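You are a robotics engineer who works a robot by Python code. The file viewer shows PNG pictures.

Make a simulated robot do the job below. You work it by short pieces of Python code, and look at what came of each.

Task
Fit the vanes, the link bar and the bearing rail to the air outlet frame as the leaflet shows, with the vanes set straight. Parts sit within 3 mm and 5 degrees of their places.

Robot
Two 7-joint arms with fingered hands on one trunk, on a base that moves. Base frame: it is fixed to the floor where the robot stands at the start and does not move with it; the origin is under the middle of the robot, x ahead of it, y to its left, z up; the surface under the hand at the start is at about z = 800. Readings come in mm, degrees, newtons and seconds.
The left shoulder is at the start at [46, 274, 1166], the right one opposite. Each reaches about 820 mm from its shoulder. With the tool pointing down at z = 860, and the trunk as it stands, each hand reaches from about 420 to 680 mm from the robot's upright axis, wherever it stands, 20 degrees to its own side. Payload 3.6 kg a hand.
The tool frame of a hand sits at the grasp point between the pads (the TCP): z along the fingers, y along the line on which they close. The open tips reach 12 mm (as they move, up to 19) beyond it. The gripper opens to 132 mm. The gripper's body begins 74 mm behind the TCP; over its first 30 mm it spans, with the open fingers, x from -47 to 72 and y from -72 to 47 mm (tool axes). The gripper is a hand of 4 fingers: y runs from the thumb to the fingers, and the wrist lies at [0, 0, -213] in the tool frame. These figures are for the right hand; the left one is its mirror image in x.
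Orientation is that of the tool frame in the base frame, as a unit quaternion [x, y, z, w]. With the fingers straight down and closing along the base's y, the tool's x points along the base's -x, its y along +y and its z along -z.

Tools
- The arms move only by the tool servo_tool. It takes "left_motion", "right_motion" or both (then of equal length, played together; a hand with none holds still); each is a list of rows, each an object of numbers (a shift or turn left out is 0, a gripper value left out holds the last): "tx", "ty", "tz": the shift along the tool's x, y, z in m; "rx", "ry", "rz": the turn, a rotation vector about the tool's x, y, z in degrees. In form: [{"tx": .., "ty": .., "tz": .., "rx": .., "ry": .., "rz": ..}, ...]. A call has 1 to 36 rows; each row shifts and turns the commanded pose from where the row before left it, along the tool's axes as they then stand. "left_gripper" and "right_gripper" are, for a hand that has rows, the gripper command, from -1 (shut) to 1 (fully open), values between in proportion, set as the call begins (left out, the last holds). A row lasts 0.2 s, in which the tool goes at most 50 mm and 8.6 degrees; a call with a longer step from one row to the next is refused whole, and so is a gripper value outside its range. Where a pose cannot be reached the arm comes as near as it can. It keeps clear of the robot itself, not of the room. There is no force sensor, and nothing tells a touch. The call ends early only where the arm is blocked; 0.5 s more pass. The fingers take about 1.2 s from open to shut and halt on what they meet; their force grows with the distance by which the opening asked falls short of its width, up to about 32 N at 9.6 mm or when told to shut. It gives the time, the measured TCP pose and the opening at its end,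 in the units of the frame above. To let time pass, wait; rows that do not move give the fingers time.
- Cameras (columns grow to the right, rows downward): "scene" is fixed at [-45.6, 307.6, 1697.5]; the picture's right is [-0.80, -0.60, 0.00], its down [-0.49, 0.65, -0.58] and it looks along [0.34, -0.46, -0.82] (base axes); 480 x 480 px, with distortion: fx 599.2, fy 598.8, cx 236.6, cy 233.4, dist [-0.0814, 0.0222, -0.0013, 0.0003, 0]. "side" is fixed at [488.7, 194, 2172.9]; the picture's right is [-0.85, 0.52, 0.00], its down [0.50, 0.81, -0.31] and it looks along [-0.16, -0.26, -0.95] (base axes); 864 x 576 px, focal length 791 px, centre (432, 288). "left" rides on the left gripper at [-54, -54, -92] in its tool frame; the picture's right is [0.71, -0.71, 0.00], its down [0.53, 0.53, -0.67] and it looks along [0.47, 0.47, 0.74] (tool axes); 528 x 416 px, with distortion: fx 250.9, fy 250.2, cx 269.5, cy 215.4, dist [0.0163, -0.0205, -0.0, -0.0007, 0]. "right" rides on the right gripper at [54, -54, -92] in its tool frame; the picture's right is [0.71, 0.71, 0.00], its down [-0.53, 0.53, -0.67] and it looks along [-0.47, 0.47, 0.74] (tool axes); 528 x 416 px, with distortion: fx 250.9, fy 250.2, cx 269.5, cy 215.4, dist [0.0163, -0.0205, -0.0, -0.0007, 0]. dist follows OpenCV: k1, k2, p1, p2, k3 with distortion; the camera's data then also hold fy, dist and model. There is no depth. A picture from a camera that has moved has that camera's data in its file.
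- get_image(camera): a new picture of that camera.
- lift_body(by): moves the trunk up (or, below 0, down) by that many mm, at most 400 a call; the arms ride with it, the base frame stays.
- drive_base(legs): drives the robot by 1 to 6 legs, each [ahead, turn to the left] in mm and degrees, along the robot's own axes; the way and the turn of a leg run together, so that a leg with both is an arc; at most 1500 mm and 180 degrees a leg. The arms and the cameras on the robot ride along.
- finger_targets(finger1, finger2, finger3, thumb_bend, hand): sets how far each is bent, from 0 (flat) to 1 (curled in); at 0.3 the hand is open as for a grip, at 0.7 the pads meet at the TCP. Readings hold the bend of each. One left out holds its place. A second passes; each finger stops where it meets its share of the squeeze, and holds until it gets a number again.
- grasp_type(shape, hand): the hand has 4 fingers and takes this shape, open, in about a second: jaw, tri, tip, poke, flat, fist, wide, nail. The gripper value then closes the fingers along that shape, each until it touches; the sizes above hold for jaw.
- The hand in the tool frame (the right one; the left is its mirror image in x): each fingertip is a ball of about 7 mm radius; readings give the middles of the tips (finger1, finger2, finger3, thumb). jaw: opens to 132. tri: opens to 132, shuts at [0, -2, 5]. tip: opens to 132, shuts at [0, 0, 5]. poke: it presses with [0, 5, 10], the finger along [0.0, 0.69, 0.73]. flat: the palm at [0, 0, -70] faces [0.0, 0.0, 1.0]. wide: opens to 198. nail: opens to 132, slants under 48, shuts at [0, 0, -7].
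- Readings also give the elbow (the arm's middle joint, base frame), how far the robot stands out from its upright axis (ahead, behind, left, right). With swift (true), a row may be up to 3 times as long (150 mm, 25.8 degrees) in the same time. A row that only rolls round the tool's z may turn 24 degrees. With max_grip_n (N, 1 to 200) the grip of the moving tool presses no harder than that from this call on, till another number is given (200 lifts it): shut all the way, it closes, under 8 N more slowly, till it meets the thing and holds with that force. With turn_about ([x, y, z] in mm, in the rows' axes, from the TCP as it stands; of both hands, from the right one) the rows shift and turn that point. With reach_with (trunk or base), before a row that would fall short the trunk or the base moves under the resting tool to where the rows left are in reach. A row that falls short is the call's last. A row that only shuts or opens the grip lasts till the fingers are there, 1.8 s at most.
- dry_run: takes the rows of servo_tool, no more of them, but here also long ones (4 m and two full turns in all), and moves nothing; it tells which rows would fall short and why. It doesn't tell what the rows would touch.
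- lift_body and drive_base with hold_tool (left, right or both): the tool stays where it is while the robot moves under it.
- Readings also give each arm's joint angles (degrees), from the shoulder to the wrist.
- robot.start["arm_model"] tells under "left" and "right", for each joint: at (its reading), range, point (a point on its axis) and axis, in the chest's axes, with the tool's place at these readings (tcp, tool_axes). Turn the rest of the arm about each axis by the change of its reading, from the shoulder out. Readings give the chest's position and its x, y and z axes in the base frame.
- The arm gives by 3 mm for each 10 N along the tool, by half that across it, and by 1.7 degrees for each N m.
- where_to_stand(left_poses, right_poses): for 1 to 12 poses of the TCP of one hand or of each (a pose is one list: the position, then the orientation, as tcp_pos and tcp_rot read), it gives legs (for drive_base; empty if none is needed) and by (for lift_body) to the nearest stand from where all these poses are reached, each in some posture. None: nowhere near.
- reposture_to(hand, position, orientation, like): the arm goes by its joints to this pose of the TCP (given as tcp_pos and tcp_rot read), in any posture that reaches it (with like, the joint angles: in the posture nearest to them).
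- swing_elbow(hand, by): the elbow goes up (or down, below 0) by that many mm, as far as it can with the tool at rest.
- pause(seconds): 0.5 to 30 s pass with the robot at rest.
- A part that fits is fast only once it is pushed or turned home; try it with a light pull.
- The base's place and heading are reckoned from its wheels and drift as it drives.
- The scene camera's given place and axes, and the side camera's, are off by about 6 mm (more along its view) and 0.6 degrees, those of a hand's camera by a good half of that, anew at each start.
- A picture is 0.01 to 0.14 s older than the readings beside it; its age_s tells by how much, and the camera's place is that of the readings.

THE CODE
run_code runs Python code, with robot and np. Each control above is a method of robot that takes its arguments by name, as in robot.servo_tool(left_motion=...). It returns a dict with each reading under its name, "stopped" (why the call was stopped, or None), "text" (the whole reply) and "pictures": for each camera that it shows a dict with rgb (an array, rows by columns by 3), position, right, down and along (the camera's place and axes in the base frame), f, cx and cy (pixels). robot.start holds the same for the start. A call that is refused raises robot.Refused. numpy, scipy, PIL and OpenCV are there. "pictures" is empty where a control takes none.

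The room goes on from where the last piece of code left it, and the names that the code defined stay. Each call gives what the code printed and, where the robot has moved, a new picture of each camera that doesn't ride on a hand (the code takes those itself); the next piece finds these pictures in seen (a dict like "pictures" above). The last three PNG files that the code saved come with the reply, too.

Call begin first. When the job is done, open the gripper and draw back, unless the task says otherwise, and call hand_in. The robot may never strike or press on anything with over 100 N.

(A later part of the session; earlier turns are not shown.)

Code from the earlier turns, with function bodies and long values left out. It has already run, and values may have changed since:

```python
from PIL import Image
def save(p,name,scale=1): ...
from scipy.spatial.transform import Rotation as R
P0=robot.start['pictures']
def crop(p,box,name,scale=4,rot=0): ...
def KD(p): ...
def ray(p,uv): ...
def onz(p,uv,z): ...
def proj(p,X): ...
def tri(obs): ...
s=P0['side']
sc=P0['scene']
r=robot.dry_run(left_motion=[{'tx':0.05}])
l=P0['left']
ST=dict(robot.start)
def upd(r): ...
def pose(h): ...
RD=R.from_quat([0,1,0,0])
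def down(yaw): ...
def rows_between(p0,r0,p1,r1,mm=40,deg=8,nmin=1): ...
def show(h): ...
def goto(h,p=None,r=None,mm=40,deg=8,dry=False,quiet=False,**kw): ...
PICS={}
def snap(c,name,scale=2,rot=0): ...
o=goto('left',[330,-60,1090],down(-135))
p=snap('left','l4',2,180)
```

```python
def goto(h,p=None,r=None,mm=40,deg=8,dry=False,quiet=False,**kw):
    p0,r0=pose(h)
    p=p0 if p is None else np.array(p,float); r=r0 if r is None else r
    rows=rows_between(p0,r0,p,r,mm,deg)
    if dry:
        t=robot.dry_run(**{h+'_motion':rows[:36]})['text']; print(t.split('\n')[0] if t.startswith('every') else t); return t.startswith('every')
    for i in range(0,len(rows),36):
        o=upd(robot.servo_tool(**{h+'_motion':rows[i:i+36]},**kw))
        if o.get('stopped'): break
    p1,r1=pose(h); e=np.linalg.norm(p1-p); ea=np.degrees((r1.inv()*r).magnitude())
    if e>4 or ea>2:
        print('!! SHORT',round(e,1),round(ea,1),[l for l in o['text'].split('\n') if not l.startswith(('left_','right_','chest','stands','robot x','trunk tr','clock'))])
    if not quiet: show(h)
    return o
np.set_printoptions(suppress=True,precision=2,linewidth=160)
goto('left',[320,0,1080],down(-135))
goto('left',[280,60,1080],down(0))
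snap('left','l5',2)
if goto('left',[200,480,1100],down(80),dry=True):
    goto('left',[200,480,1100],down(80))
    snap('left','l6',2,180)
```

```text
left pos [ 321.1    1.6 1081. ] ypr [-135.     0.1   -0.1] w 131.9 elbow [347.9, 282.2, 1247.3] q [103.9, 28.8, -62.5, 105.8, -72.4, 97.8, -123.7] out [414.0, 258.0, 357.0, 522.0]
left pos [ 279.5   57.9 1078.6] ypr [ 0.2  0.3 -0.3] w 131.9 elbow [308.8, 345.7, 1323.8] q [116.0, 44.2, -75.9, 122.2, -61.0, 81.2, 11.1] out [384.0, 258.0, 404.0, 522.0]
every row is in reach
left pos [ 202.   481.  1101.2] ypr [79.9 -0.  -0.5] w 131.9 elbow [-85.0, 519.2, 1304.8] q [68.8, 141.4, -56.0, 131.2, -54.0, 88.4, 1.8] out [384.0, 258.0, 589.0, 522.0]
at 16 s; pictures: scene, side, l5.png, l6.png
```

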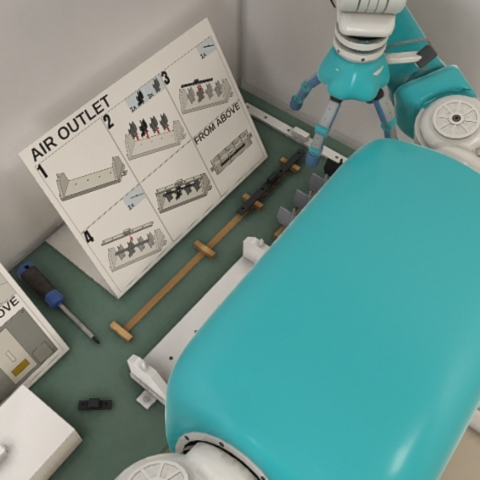

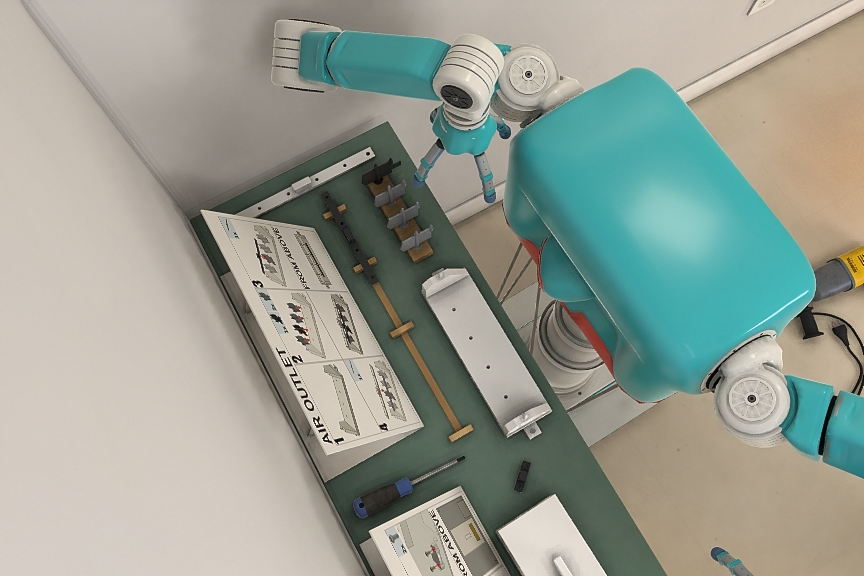

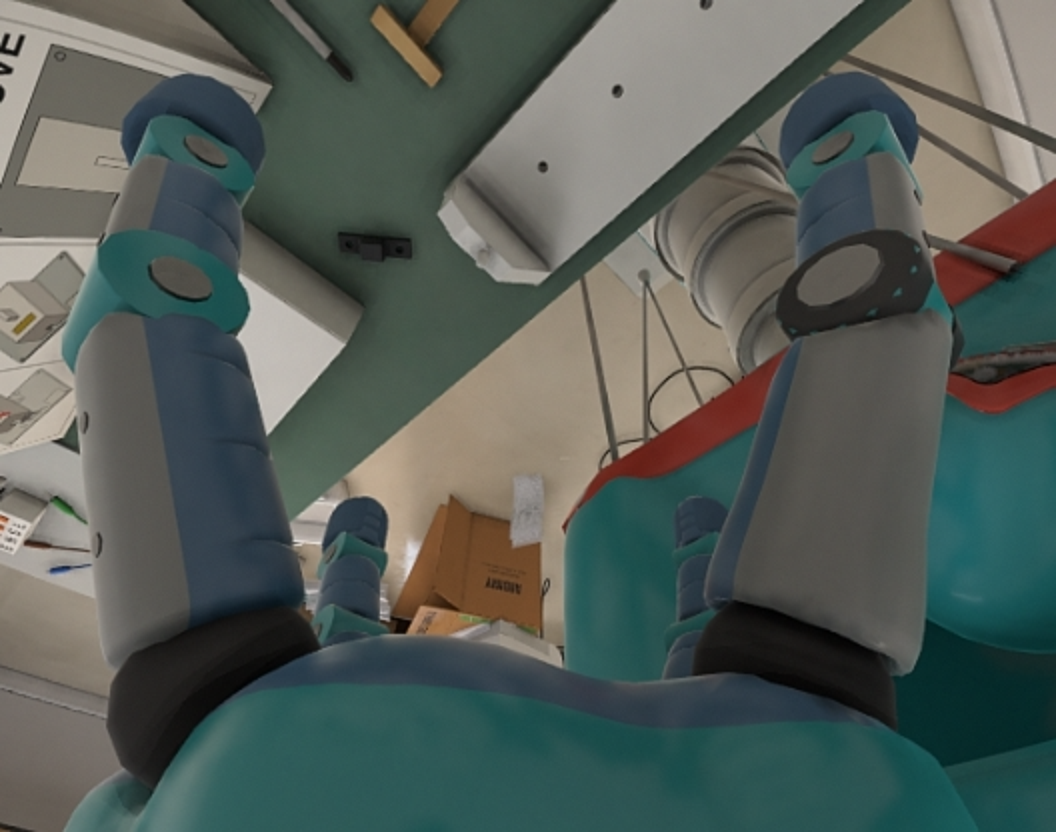

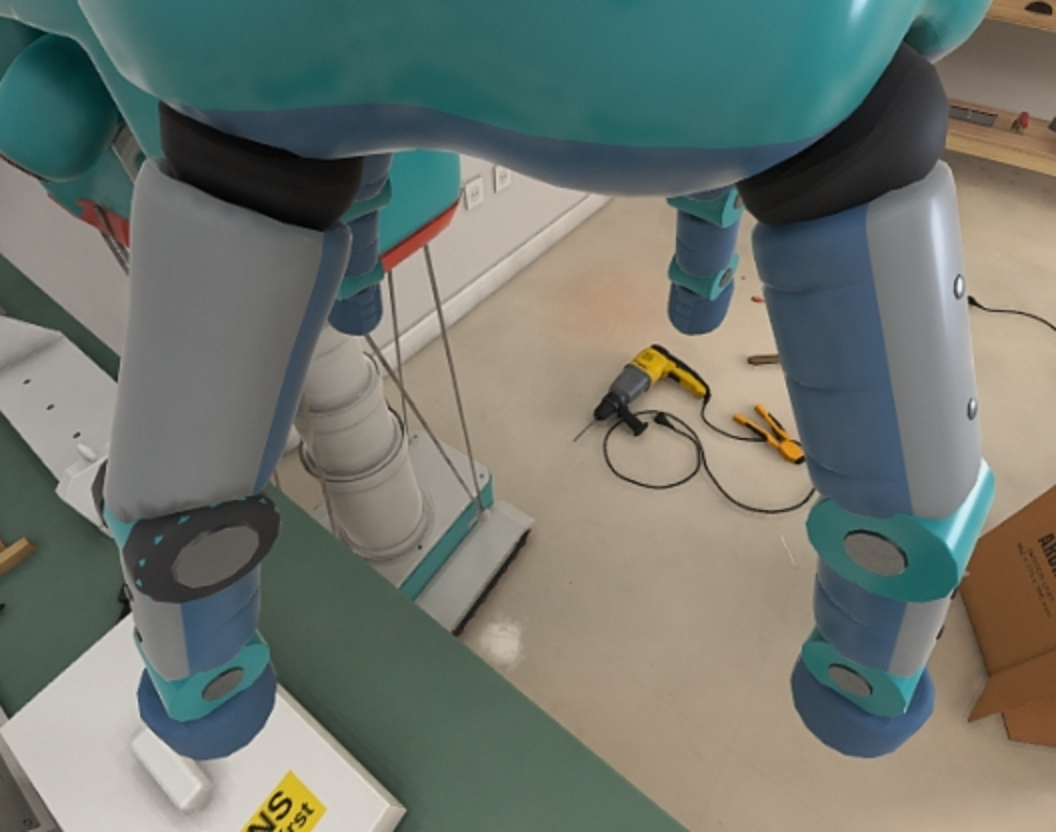

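```python
p=PICS['l6']
def un(u,v): return (527.5-u/2,415.5-v/2)
for nm,uv,z in [('drilltip',(573,442),20),('cable',(603,450),0),('cable2',(640,485),0),('basecorner',(533,520),60),('basecorner',(528,535),10),('wall',(405,358),0),('wall',(605,205),0)]:
    print(nm,onz(p,un(*uv),z).round())
s=seen['side']; PICS['s1']=s; PICS['sc1']=seen['scene']
crop(s,(220,110,580,470),'a.png',3.2)
for nm,uv,z in [('h1',(460,310),815),('h4',(506,397),815),('blk',(380,172),850),('v4',(416,240),850),('bar',(349,237),825),('rail',(303,185),815),('railend',(369,154),806),('wallR',(387,122),800),('wallR',(190,218),800)]:
    print(nm,onz(s,uv,z).round())
```

```text
drilltip [-549.  156.   20.]
cable [-587.  236.    0.]
cable2 [-540.  376.    0.]
basecorner [-256.  209.   60.]
basecorner [-236.  208.   10.]
wall [-548. -510.    0.]
wall [-1888.  -450.     0.]
h1 [ 237. -119.  815.]
h4 [253.  55. 815.]
blk [ 228. -413.  850.]
v4 [ 241. -263.  850.]
bar [ 338. -341.  825.]
rail [ 358. -481.  815.]
railend [ 218. -477.  806.]
wallR [ 151. -521.  800.]
wallR [ 570. -540.  800.]
at 16 s; pictures: a.png
```

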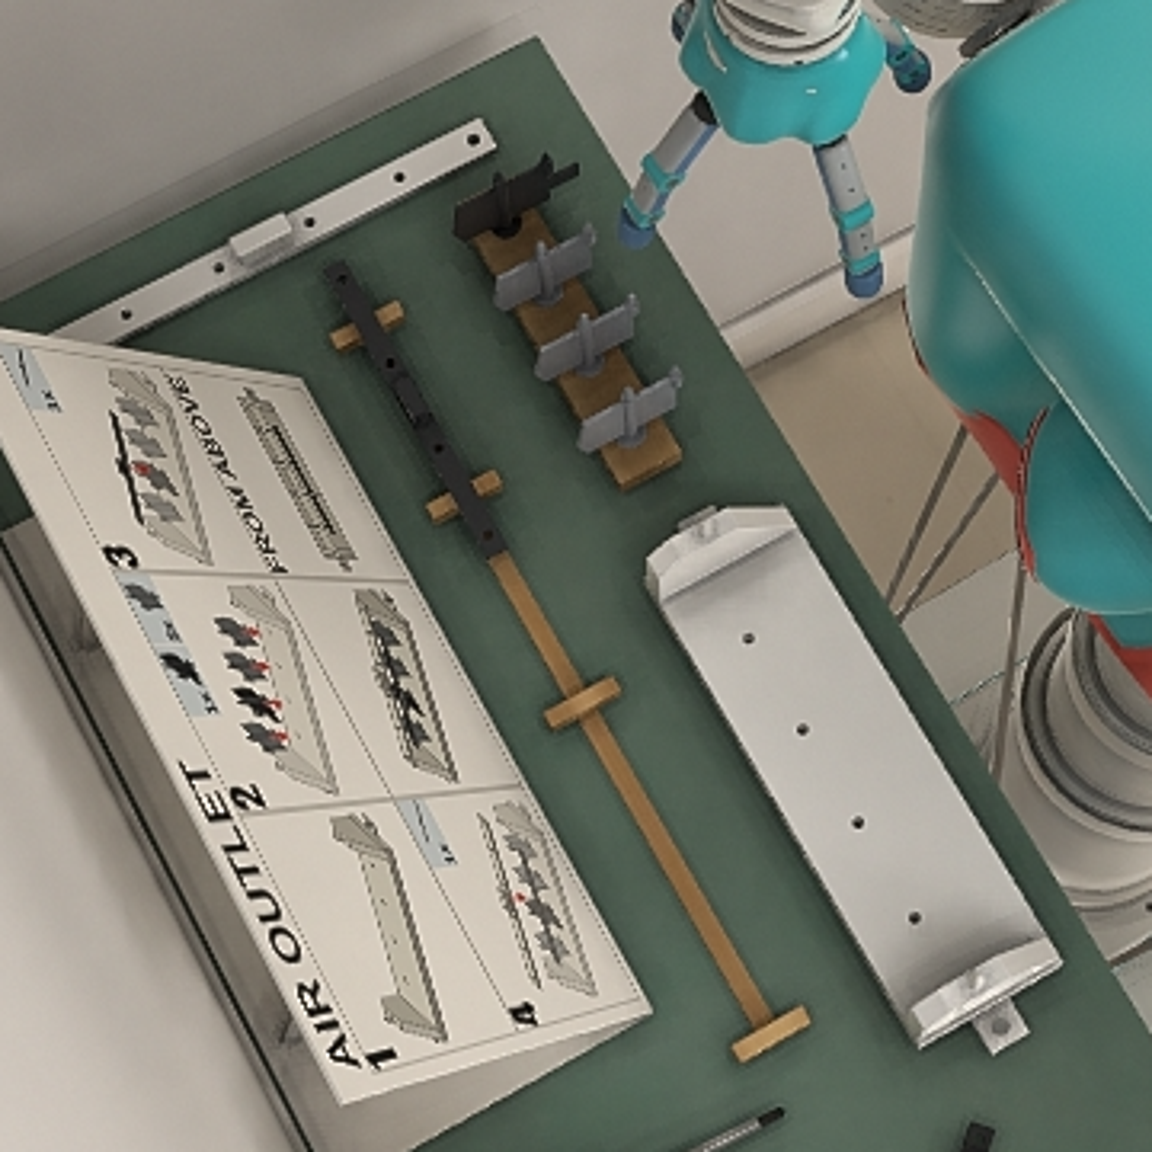

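```python
o=upd(robot.drive_base(legs=[[-160,0]]))
print(o['text'])
AM=robot.start['arm_model']
def fk(h,q,chest=None):
    m=AM[h]; cp=np.array(ST['chest position']) if chest is None else chest; ca=np.array(ST['chest axes']).T
    Rm=np.eye(3); t=np.zeros(3); pts=[]
    for i in range(7):
        a=np.array(m['axis'][i]); pt=np.array(m['point'][i])
        pts.append(Rm@pt+t)
        Ri=R.from_rotvec(a/np.linalg.norm(a)*np.radians(q[i]-m['at'][i])).as_matrix()
        t=t+Rm@(pt-Ri@pt); Rm=Rm@Ri
    p=Rm@np.array(m['tcp'])+t; Rt=Rm@np.array(m['tool_axes']).T
    return ca@p+cp, R.from_matrix(ca@Rt), np.array(pts)@ca.T+cp
for h in ['left','right']:
    p,r,pts=fk(h,ST[h+'_joint angles']); print(p,pose(h)[0],np.degrees((r.inv()*pose(h)[1]).magnitude()),pts[3],ST[h+'_elbow'])
from scipy.optimize import least_squares
def ik(h,p,r,q0,elb=None,w=0.02,chest=None):
    rg=np.array(AM[h]['range'])
    def f(q):
        pp,rr,pts=fk(h,q,chest)
        e=list(pp-p)+list((rr.inv()*r).as_rotvec()*300)
        e+=list((pts[3]-elb)*w) if elb is not None else list((q-q0)*w)
        return np.array(e)
    s=least_squares(f,np.clip(q0,rg[:,0]+1,rg[:,1]-1),bounds=(rg[:,0],rg[:,1]))
    pp,rr,pts=fk(h,s.x,chest)
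    return s.x,np.linalg.norm(pp-p),pts[3]
q0=np.array([110,30,-80,90,-60,80,0.])
for P in [[228,-413,860],[241,-263,860],[338,-341,830],[358,-481,820],[237,-119,870],[253,55,870],[245,-30,900]]:
    for nm,el in [('up',np.array([100,-250,1700])),('out',np.array([100,-800,1500]))]:
        q,e,eb=ik('right',np.array(P),down(0),q0,el,0.005)
        print(P,nm,q.round(),round(e,1),eb.round())
```

```text
clock: 18.0
left_tcp_pos: [42.3, 479.4, 1101.1]
left_tcp_rot: [-0.641, 0.768, -0.002, 0.003]
left_gripper_width: 131.9
left_shape: jaw
left_bend: [0.3, 0.3, 0.3, 0.3]
left_fingertips: [[-72.3, 0.2, 4.6], [-0.1, 72.6, 5.5], [72.9, 0.1, 4.9], [-0.3, -73.1, 5.2]]
left_joint angles: [68.7, 141.3, -55.8, 131.3, -54.1, 88.5, 1.9]
left_elbow: [-246.2, 516.3, 1304.5]
right_tcp_pos: [22.6, -228.4, 1142.9]
right_tcp_rot: [-0.001, 1.0, 0.001, -0.001]
right_gripper_width: 131.9
right_shape: jaw
right_bend: [0.3, 0.3, 0.3, 0.3]
right_fingertips: [[71.9, -0.2, 4.8], [0.1, 72.0, 5.4], [-72.5, -0.3, 4.6], [0.3, -73.7, 4.8]]
right_joint angles: [86.1, 53.8, -14.3, 143.4, -35.1, 115.2, -146.2]
right_elbow: [147.7, -444.7, 1213.2]
trunk travel left (down, up): [-416.0, 260.0]
robot x, y, heading: [-159.1, -0.3, 0.0]
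stands out: [385.0, 258.0, 589.0, 521.0]
chest position: [-150.0, -0.9, 1139.1]
chest axes: [[0.9995, -0.0001, -0.0327], [0.0001, 1.0, 0.0], [0.0327, 0.0, 0.9995]]
[  42.49  479.15 1102.9 ] [  42.3  479.4 1101.1] 0.10697928868053054 [-245.47  516.54 1304.72] [-246.2, 516.3, 1304.5]
[  22.27 -229.46 1144.26] [  22.6 -228.4 1142.9] 0.18142334712393576 [ 147.63 -446.96 1212.74] [147.7, -444.7, 1213.2]
[228, -413, 860] up [ 115.   76. -147.  113.  -76.   40.  128.] 0.0 [  59. -507. 1288.]
[228, -413, 860] out [ 112.   79. -141.  114.  -79.   44.  129.] 0.0 [  52. -518. 1278.]
[241, -263, 860] up [ 121.   47. -147.  116.  -67.   28.  149.] 0.0 [ 142. -374. 1321.]
[241, -263, 860] out [ 101.   63. -117.  117.  -87.   53.  157.] 0.0 [ 126. -464. 1247.]
[338, -341, 830] up [ 109.   48. -147.   89.  -44.   36.  113.] 0.0 [ 161. -395. 1265.]
[338, -341, 830] out [  94.   60. -118.   89.  -72.   52.  128.] 0.0 [ 138. -461. 1214.]
[358, -481, 820] up [  99.   57. -147.   69.  -34.   44.   86.] 0.0 [ 142. -451. 1224.]
[358, -481, 820] out [  90.   65. -124.   70.  -57.   52.   97.] 0.0 [ 120. -487. 1197.]
[237, -119, 870] up [ 132.   17. -147.  109.  -24.   21.  134.] 0.0 [ 137. -200. 1342.]
[237, -119, 870] out [ 110.   38. -118.  110.  -77.   48.  172.] 0.0 [ 179. -332. 1270.]
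[253, 55, 870] up [ 129.   -2. -134.   79.  -20.   40.  145.] 0.0 [ 126. -109. 1285.]
[253, 55, 870] out [ 105.   12. -102.   80.  -72.   62.  172.] 0.0 [ 190. -198. 1208.]
[245, -30, 900] up [ 135.   10. -139.   98.  -20.   32.  139.] 0.0 [ 122. -158. 1341.]
[245, -30, 900] out [ 112.   27. -109.   99.  -69.   55.  172.] 0.0 [ 184. -266. 1269.]
at 18 s; pictures: scene, side
```

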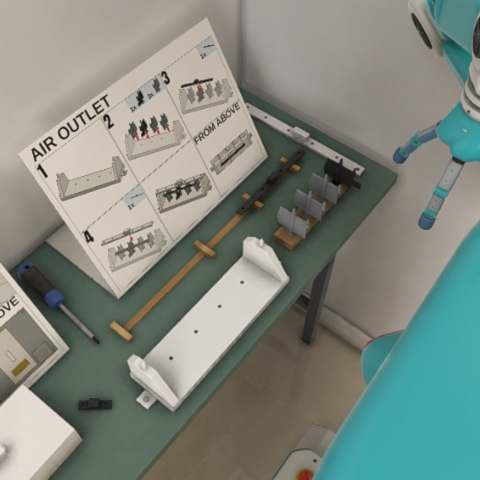

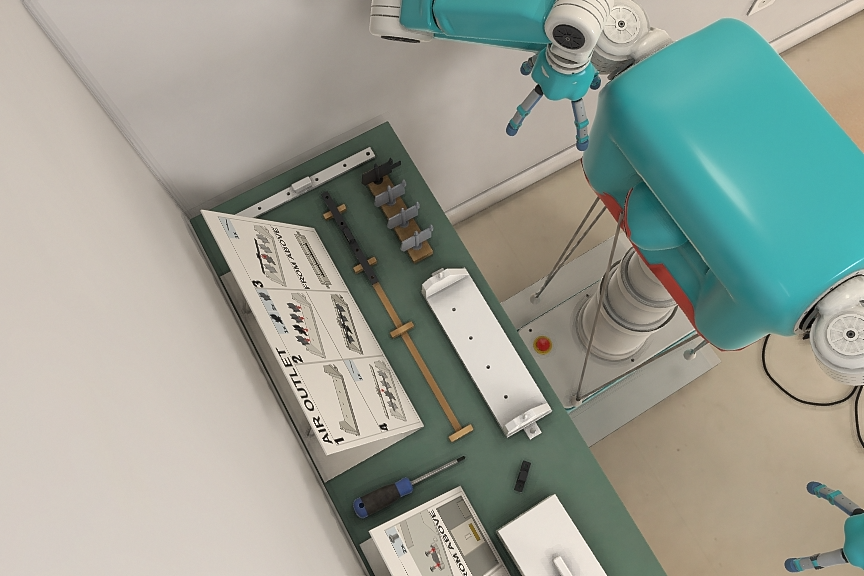

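```python
PICS['s2']=seen['side']; PICS['sc2']=seen['scene']
s=seen['side']
print(onz(s,(543,345),170),onz(s,(720,360),50),onz(s,(590,447),50),onz(s,(503,302),50))
goto('left',[150,330,1130],down(40))
o=upd(robot.drive_base(legs=[[0,90],[120,0],[0,-90]]))
print(ST['robot x, y, heading']); show('left'); show('right')
```

```text
[-15.5  -74.22 170.  ] [-434.8   198.98   50.  ] [  4.05 204.86  50.  ] [ -19.73 -251.74   50.  ]
left pos [ 150.2  330.1 1128.4] ypr [40.   0.   0.3] w 131.9 elbow [8.8, 555.9, 1233.1] q [77.8, 88.9, -36.6, 125.2, -58.7, 109.9, 13.2] out [416.0, 257.0, 622.0, 521.0]
[-153.5, 127.5, -0.4]
left pos [ 154.7  457.6 1128.7] ypr [39.9  0.1  0.3] w 131.9 elbow [11.1, 685.6, 1238.1] q [78.4, 89.7, -38.0, 125.6, -58.6, 108.8, 12.7] out [415.0, 260.0, 622.0, 521.0]
right pos [  23.4 -102.3 1142.7] ypr [-0.3  0.   0. ] w 131.9 elbow [148.2, -318.5, 1212.0] q [86.0, 53.7, -14.3, 143.4, -35.2, 115.3, -146.2] out [415.0, 260.0, 622.0, 521.0]
at 29 s; pictures: scene, side
```

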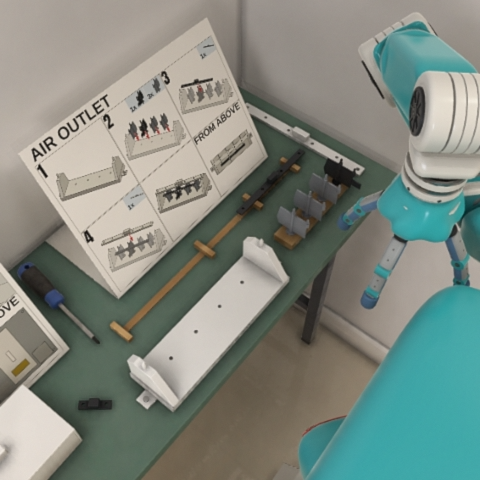

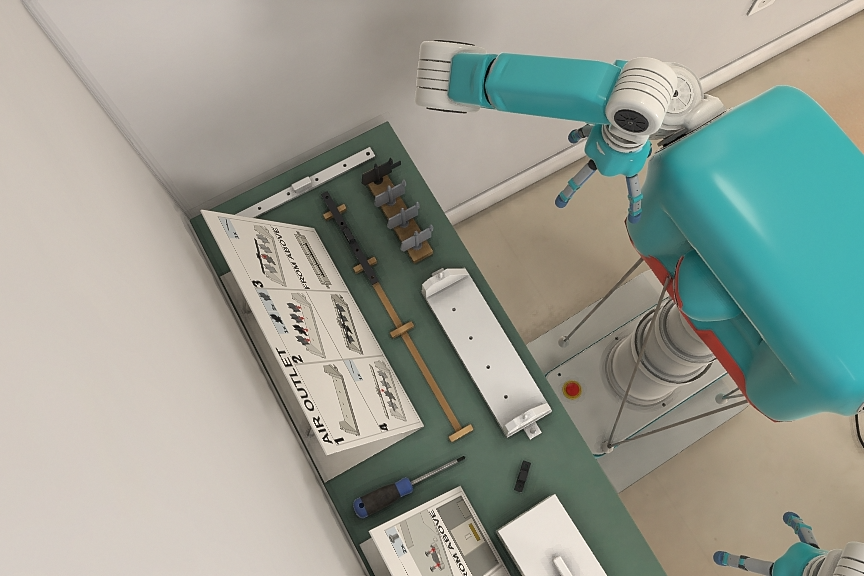

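```python
PICS['s3']=seen['side']; PICS['sc3']=seen['scene']
if goto('right',[220,-180,1090],down(-60),dry=True):
    goto('right',[220,-180,1090],down(-60))
if goto('right',[330,-290,1020],down(-50),dry=True):
    goto('right',[330,-290,1020],down(-50))
    p=snap('right','r1',2,180)
    crop(p,(150,60,400,320),'a.png',4.5,180)
```

```text
every row is in reach
right pos [ 219.4 -177.8 1089.5] ypr [-60.    0.1  -0.1] w 131.9 elbow [61.4, -403.0, 1214.8] q [78.9, 77.8, -46.5, 117.1, -70.5, 106.6, -149.0] out [450.0, 261.0, 621.0, 599.0]
right hand would fall short: row 4, 5 (row 4: joint 6, 7 at its end (1 is at the shoulder); short by 33.0 mm and 2.0 degrees; another posture of the arm reaches the last pose; with reach_with the robot looks for a place from which the rows are in reach)
right fingertips at the last pose, as now bent (base frame): [[285.0, -236.0, 1016.0], [386.0, -245.0, 1016.0], [377.0, -346.0, 1016.0], [275.0, -338.0, 1016.0]]
at 32 s; pictures: scene, side
```

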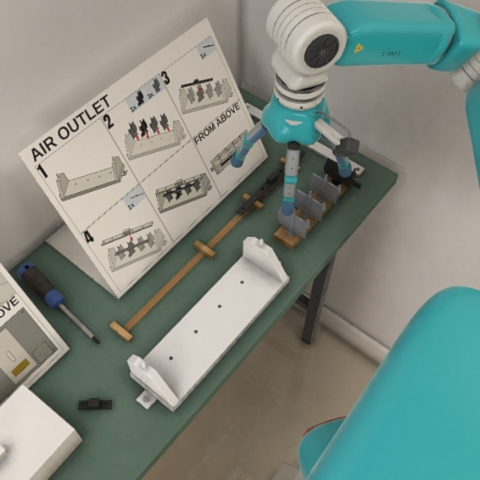

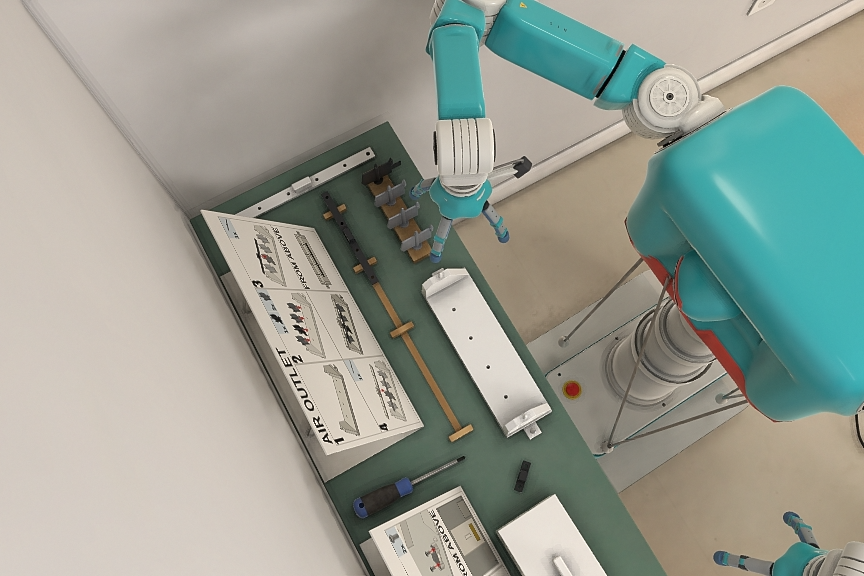

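```python
if goto('right',[350,-230,1040],down(-80),dry=True):
    goto('right',[350,-230,1040],down(-80))
    p=snap('right','r1',2,180)
    crop(p,(150,60,400,320),'a.png',4.5,180)
if goto('right',[330,-250,950],down(-80),dry=True):
    goto('right',[330,-250,950],down(-80))
    p=snap('right','r2',2,180)
    crop(p,(150,60,400,320),'b.png',4.5,180)
Image.open('a.png').save('a.png');Image.open('b.png').save('b.png')
```

```text
every row is in reach
right pos [ 351.9 -229.8 1039. ] ypr [-80.2  -0.1  -0.2] w 131.9 elbow [107.7, -371.9, 1183.4] q [77.6, 66.4, -54.0, 85.8, -86.8, 104.5, -153.6] out [589.0, 261.0, 622.0, 567.0]
every row is in reach
right pos [ 329.4 -250.9  951.2] ypr [-79.6   0.1   0.2] w 131.9 elbow [79.8, -399.1, 1147.6] q [65.6, 71.0, -55.1, 94.4, -90.5, 93.4, -153.8] out [567.0, 261.0, 622.0, 594.0]
at 34 s; pictures: scene, side, r2.png, a.png, b.png
```

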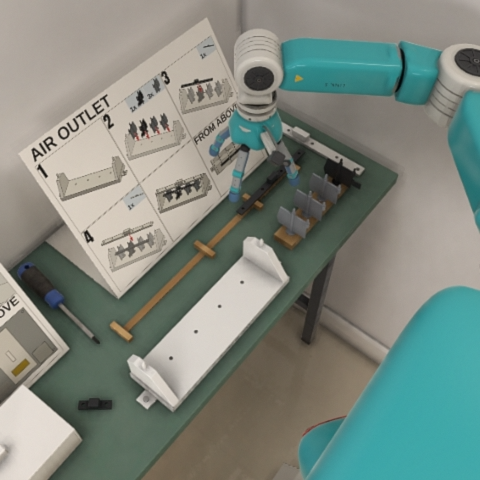

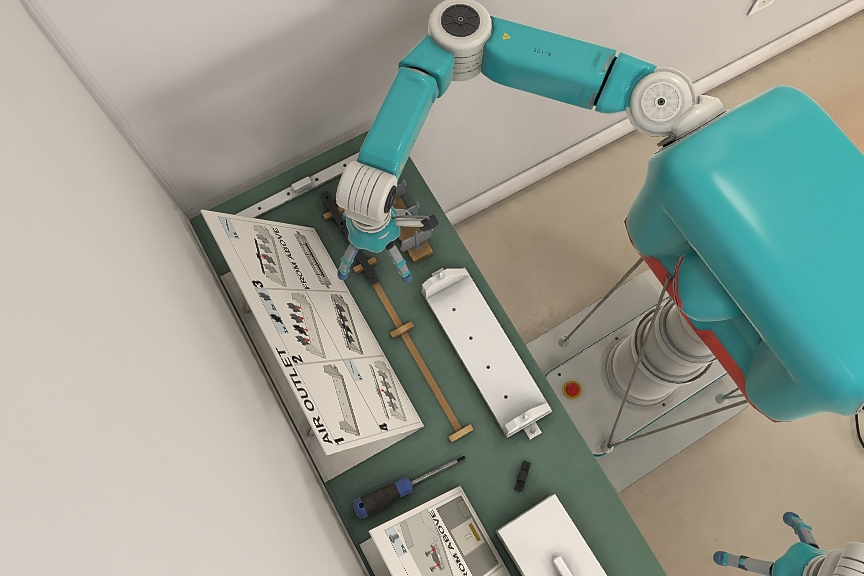

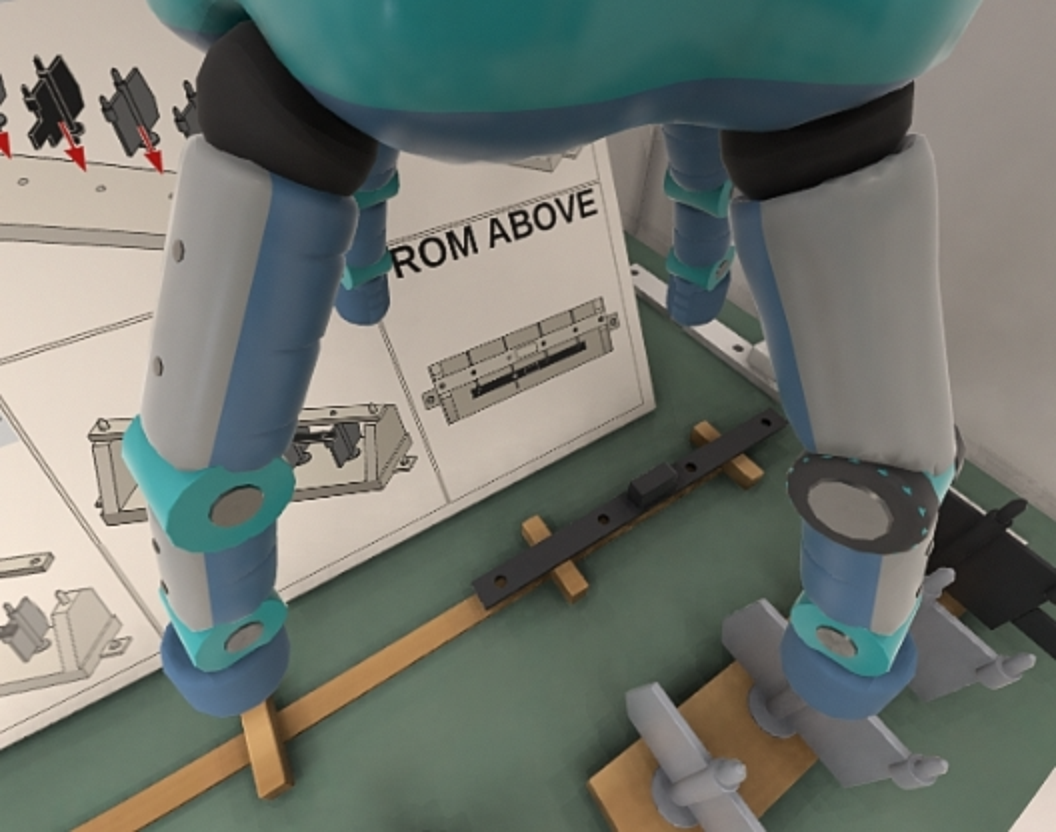

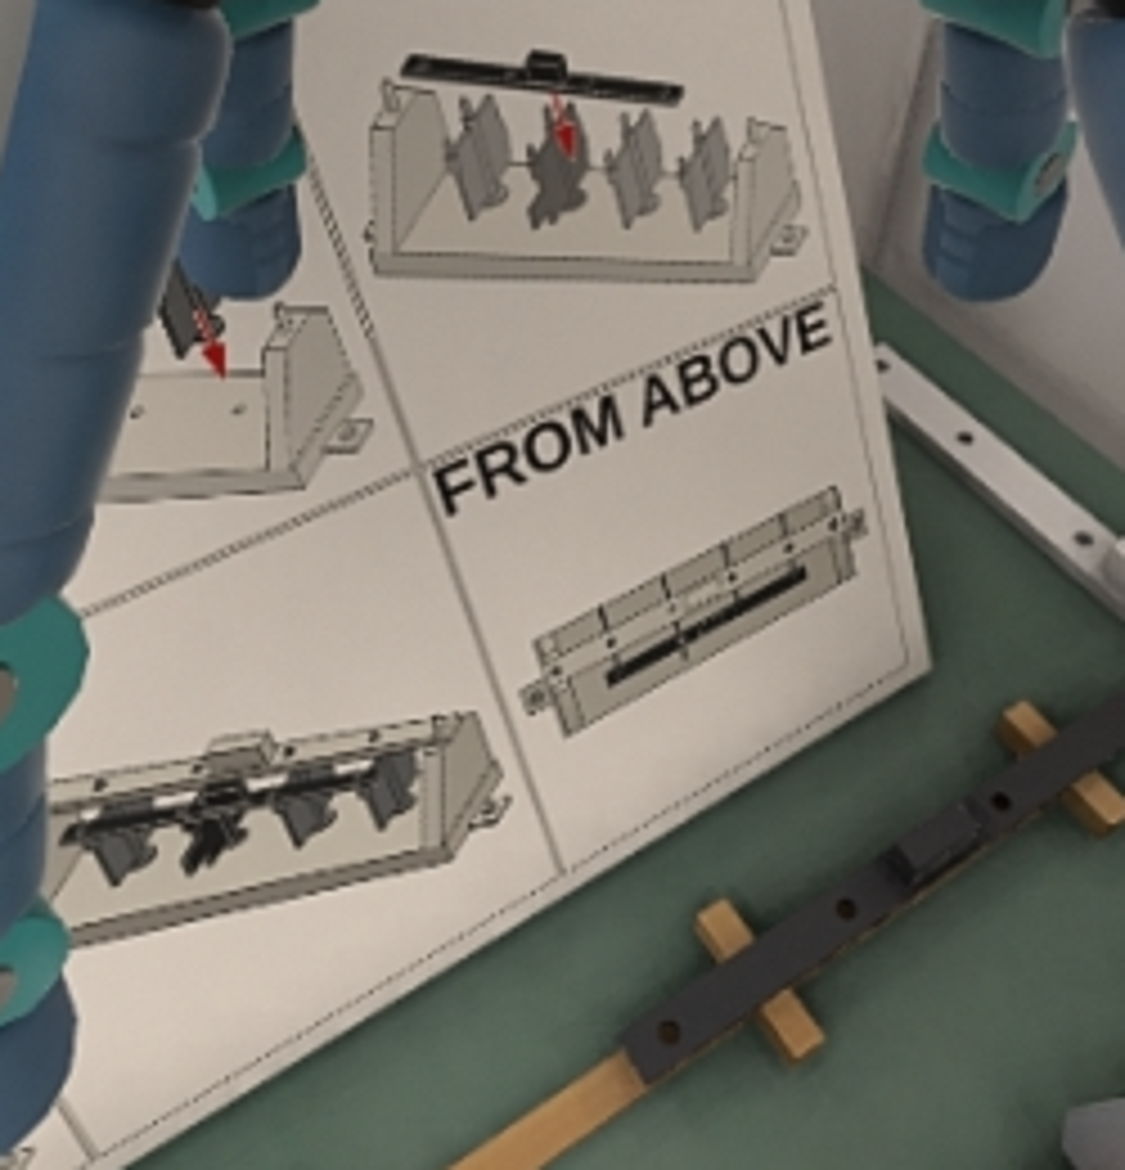

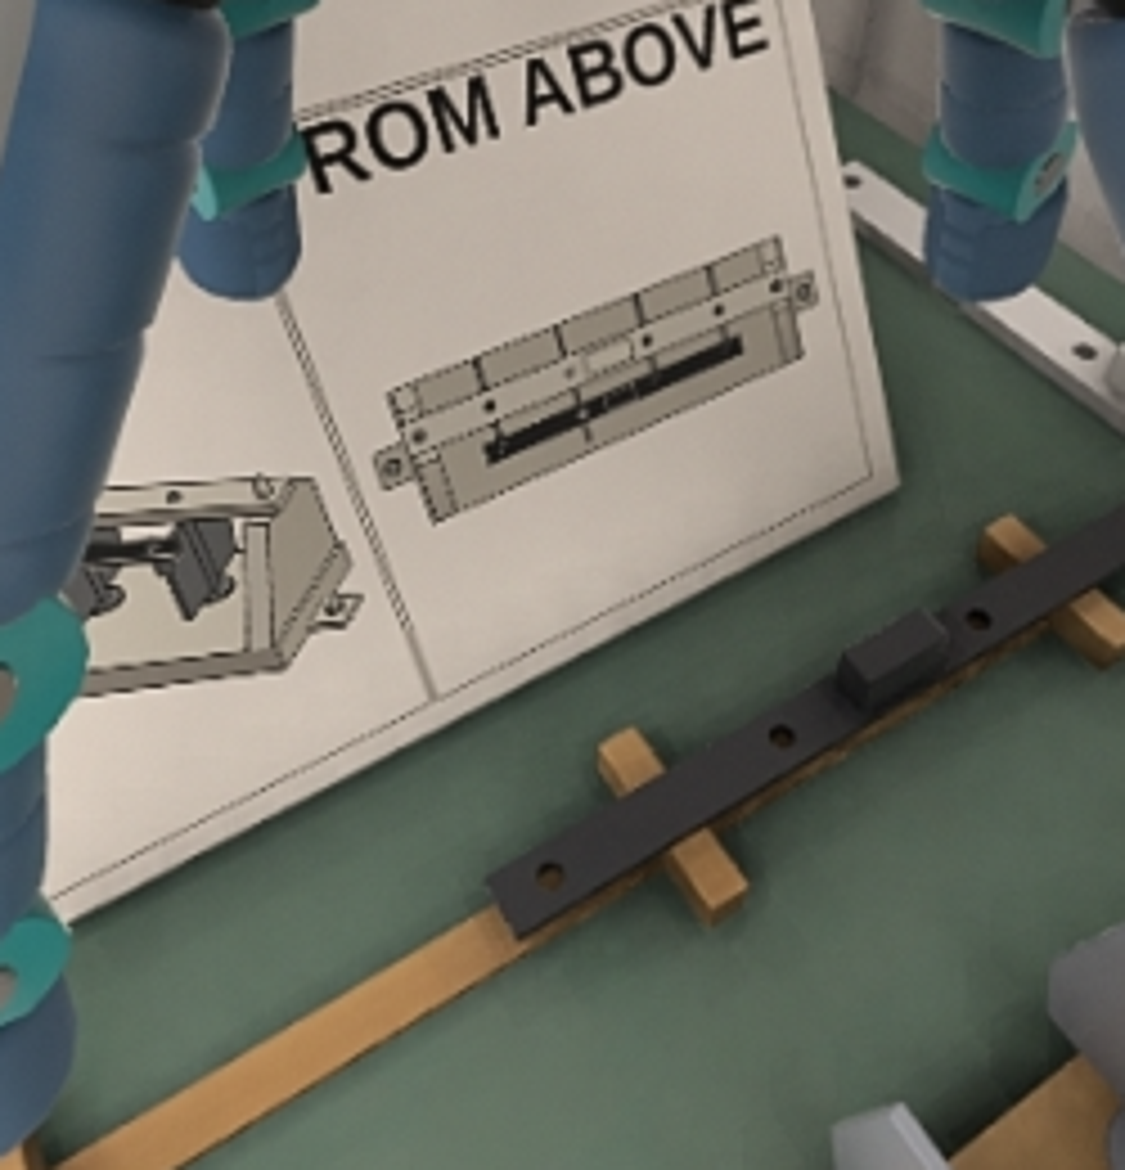

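```python
goto('right',[260,-200,970],down(-135))
snap('right','c1',2)
goto('right',[235,-290,950],down(-135))
snap('right','c2',2)
goto('right',[245,-30,950],down(-135))
snap('right','c3',2)
```

```text
right pos [ 260.6 -200.6  970.3] ypr [-135.1    0.     0.3] w 131.9 elbow [65.7, -412.7, 1164.9] q [66.0, 75.5, -54.1, 114.4, -86.4, 93.9, -82.0] out [479.0, 261.0, 622.0, 604.0]
right pos [ 233.3 -289.4  950.6] ypr [-135.1    0.2   -0.3] w 131.9 elbow [-11.2, -443.6, 1181.3] q [55.2, 90.2, -52.1, 114.6, -84.4, 85.6, -96.7] out [453.0, 261.0, 622.0, 644.0]
right pos [245.6 -29.8 947.5] ypr [-135.1   -0.1    0.2] w 131.9 elbow [162.4, -302.8, 1124.7] q [73.7, 48.0, -60.5, 114.2, -93.3, 97.6, -55.8] out [463.0, 261.0, 622.0, 494.0]
at 39 s; pictures: scene, side, c1.png, c2.png, c3.png
```

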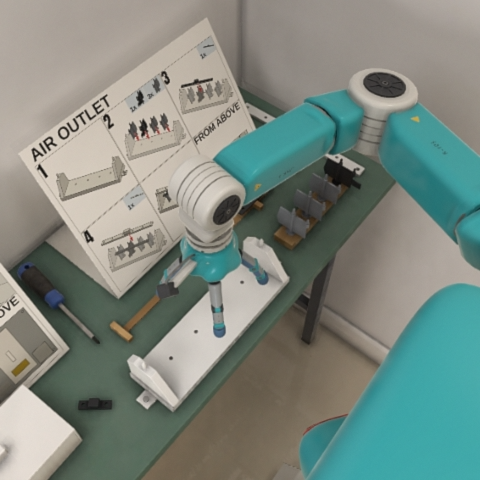

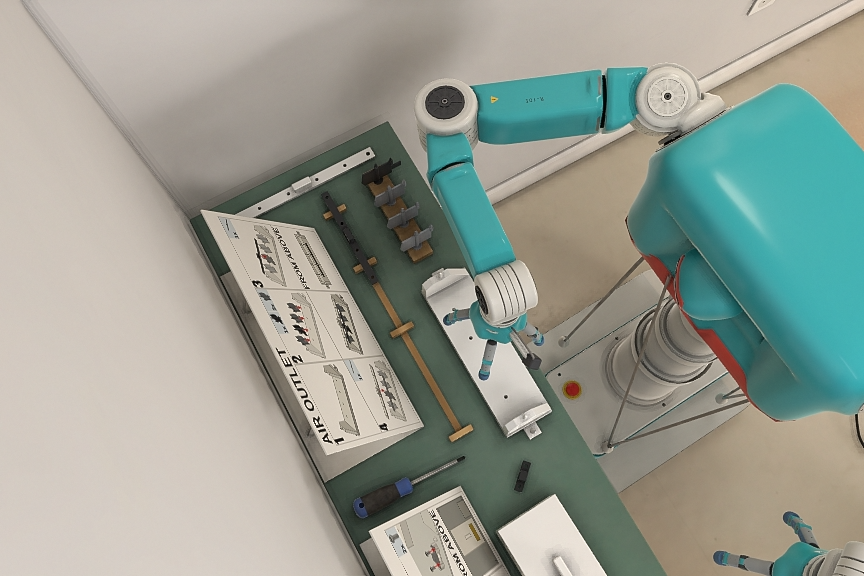

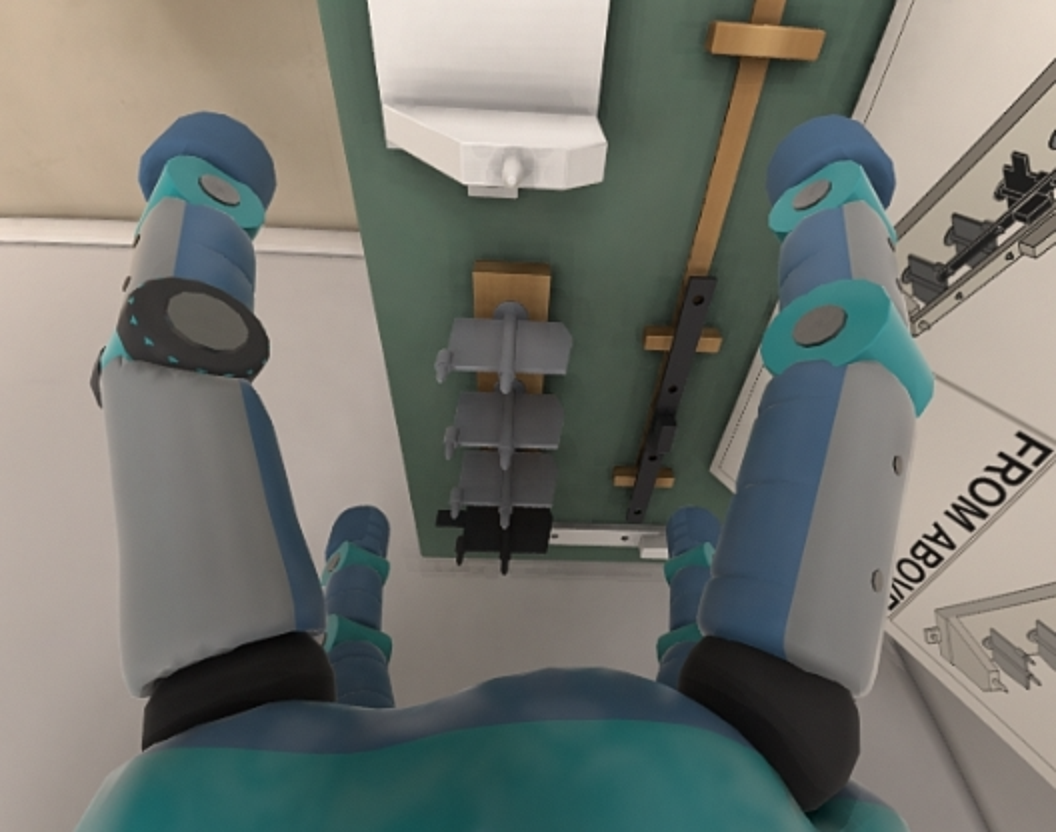

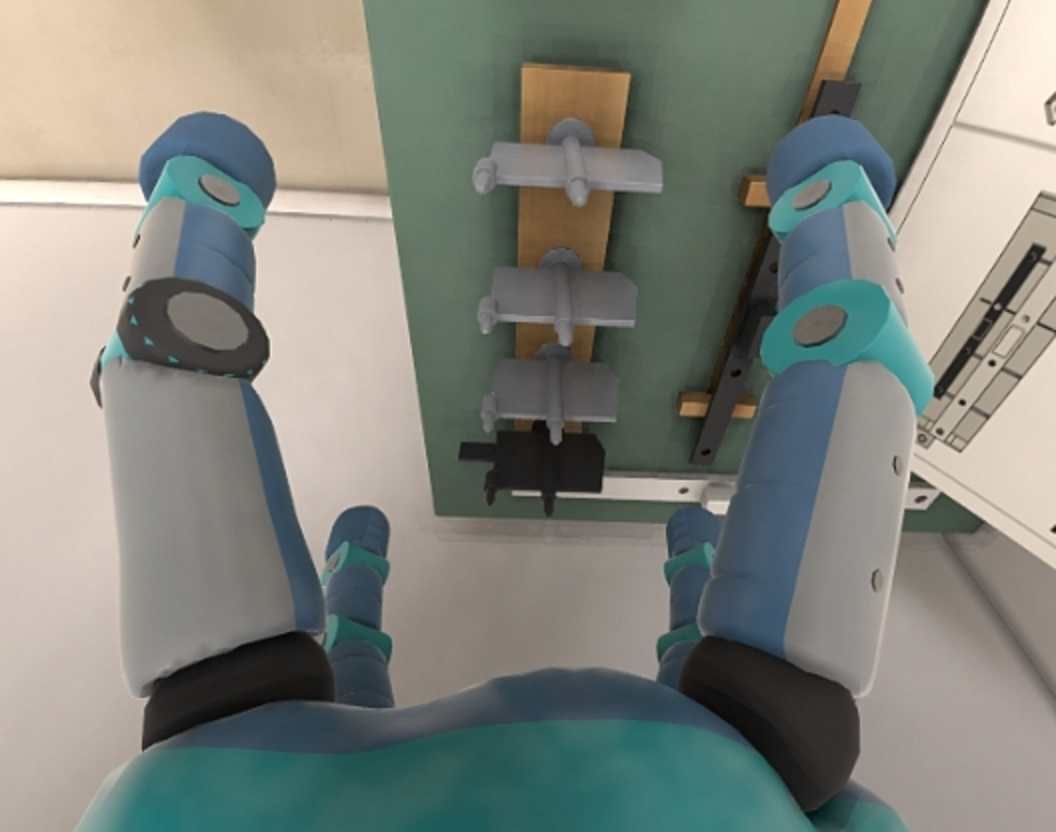

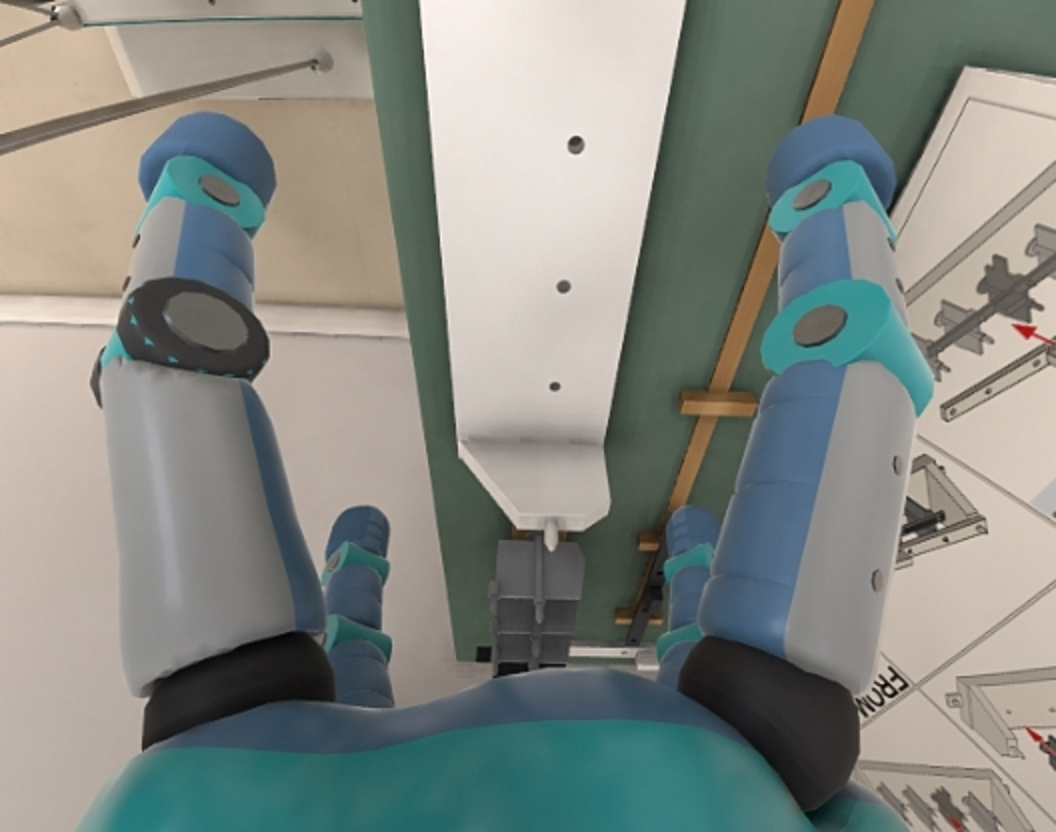

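```python
goto('right',[245,20,940],down(-135),quiet=True); snap('right','c4',2)
goto('right',[250,-20,945],down(-180),quiet=True); snap('right','c5',2)
goto('right',[250,-30,945],down(135),quiet=True); snap('right','c6',2)
goto('right',[250,-60,945],down(90),quiet=True); snap('right','c7',2)
goto('right',[245,-70,945],down(45)); snap('right','c8',2)
goto('right',[245,-10,945],down(45)); snap('right','c9',2)
def sheet(names,out,scale=1,cols=2):
    ims=[Image.fromarray(PICS[n]['rgb']).resize((int(528*scale),int(416*scale)),Image.BICUBIC) for n in names]
    w,h=ims[0].size; rws=(len(ims)+cols-1)//cols
    S=Image.new('RGB',(w*cols,h*rws))
    for i,im in enumerate(ims): S.paste(im,((i%cols)*w,(i//cols)*h))
    S.save(out)
sheet(['c4','c5','c6','c7','c8','c9'],'a.png',1.2)
```

```text
right pos [245.5 -68.9 942.9] ypr [45.2 -0.3 -0.2] w 131.9 elbow [139.0, -338.4, 1118.1] q [68.7, 54.2, -56.0, 117.2, -93.8, 98.6, 119.2] out [463.0, 261.0, 622.0, 531.0]
right pos [244.8 -12.4 946. ] ypr [45.2 -0.1  0.5] w 131.9 elbow [167.3, -286.6, 1112.3] q [72.8, 44.4, -58.2, 113.0, -94.5, 99.8, 125.2] out [462.0, 261.0, 622.0, 479.0]
at 48 s; pictures: scene, side, c8.png, c9.png, a.png
```

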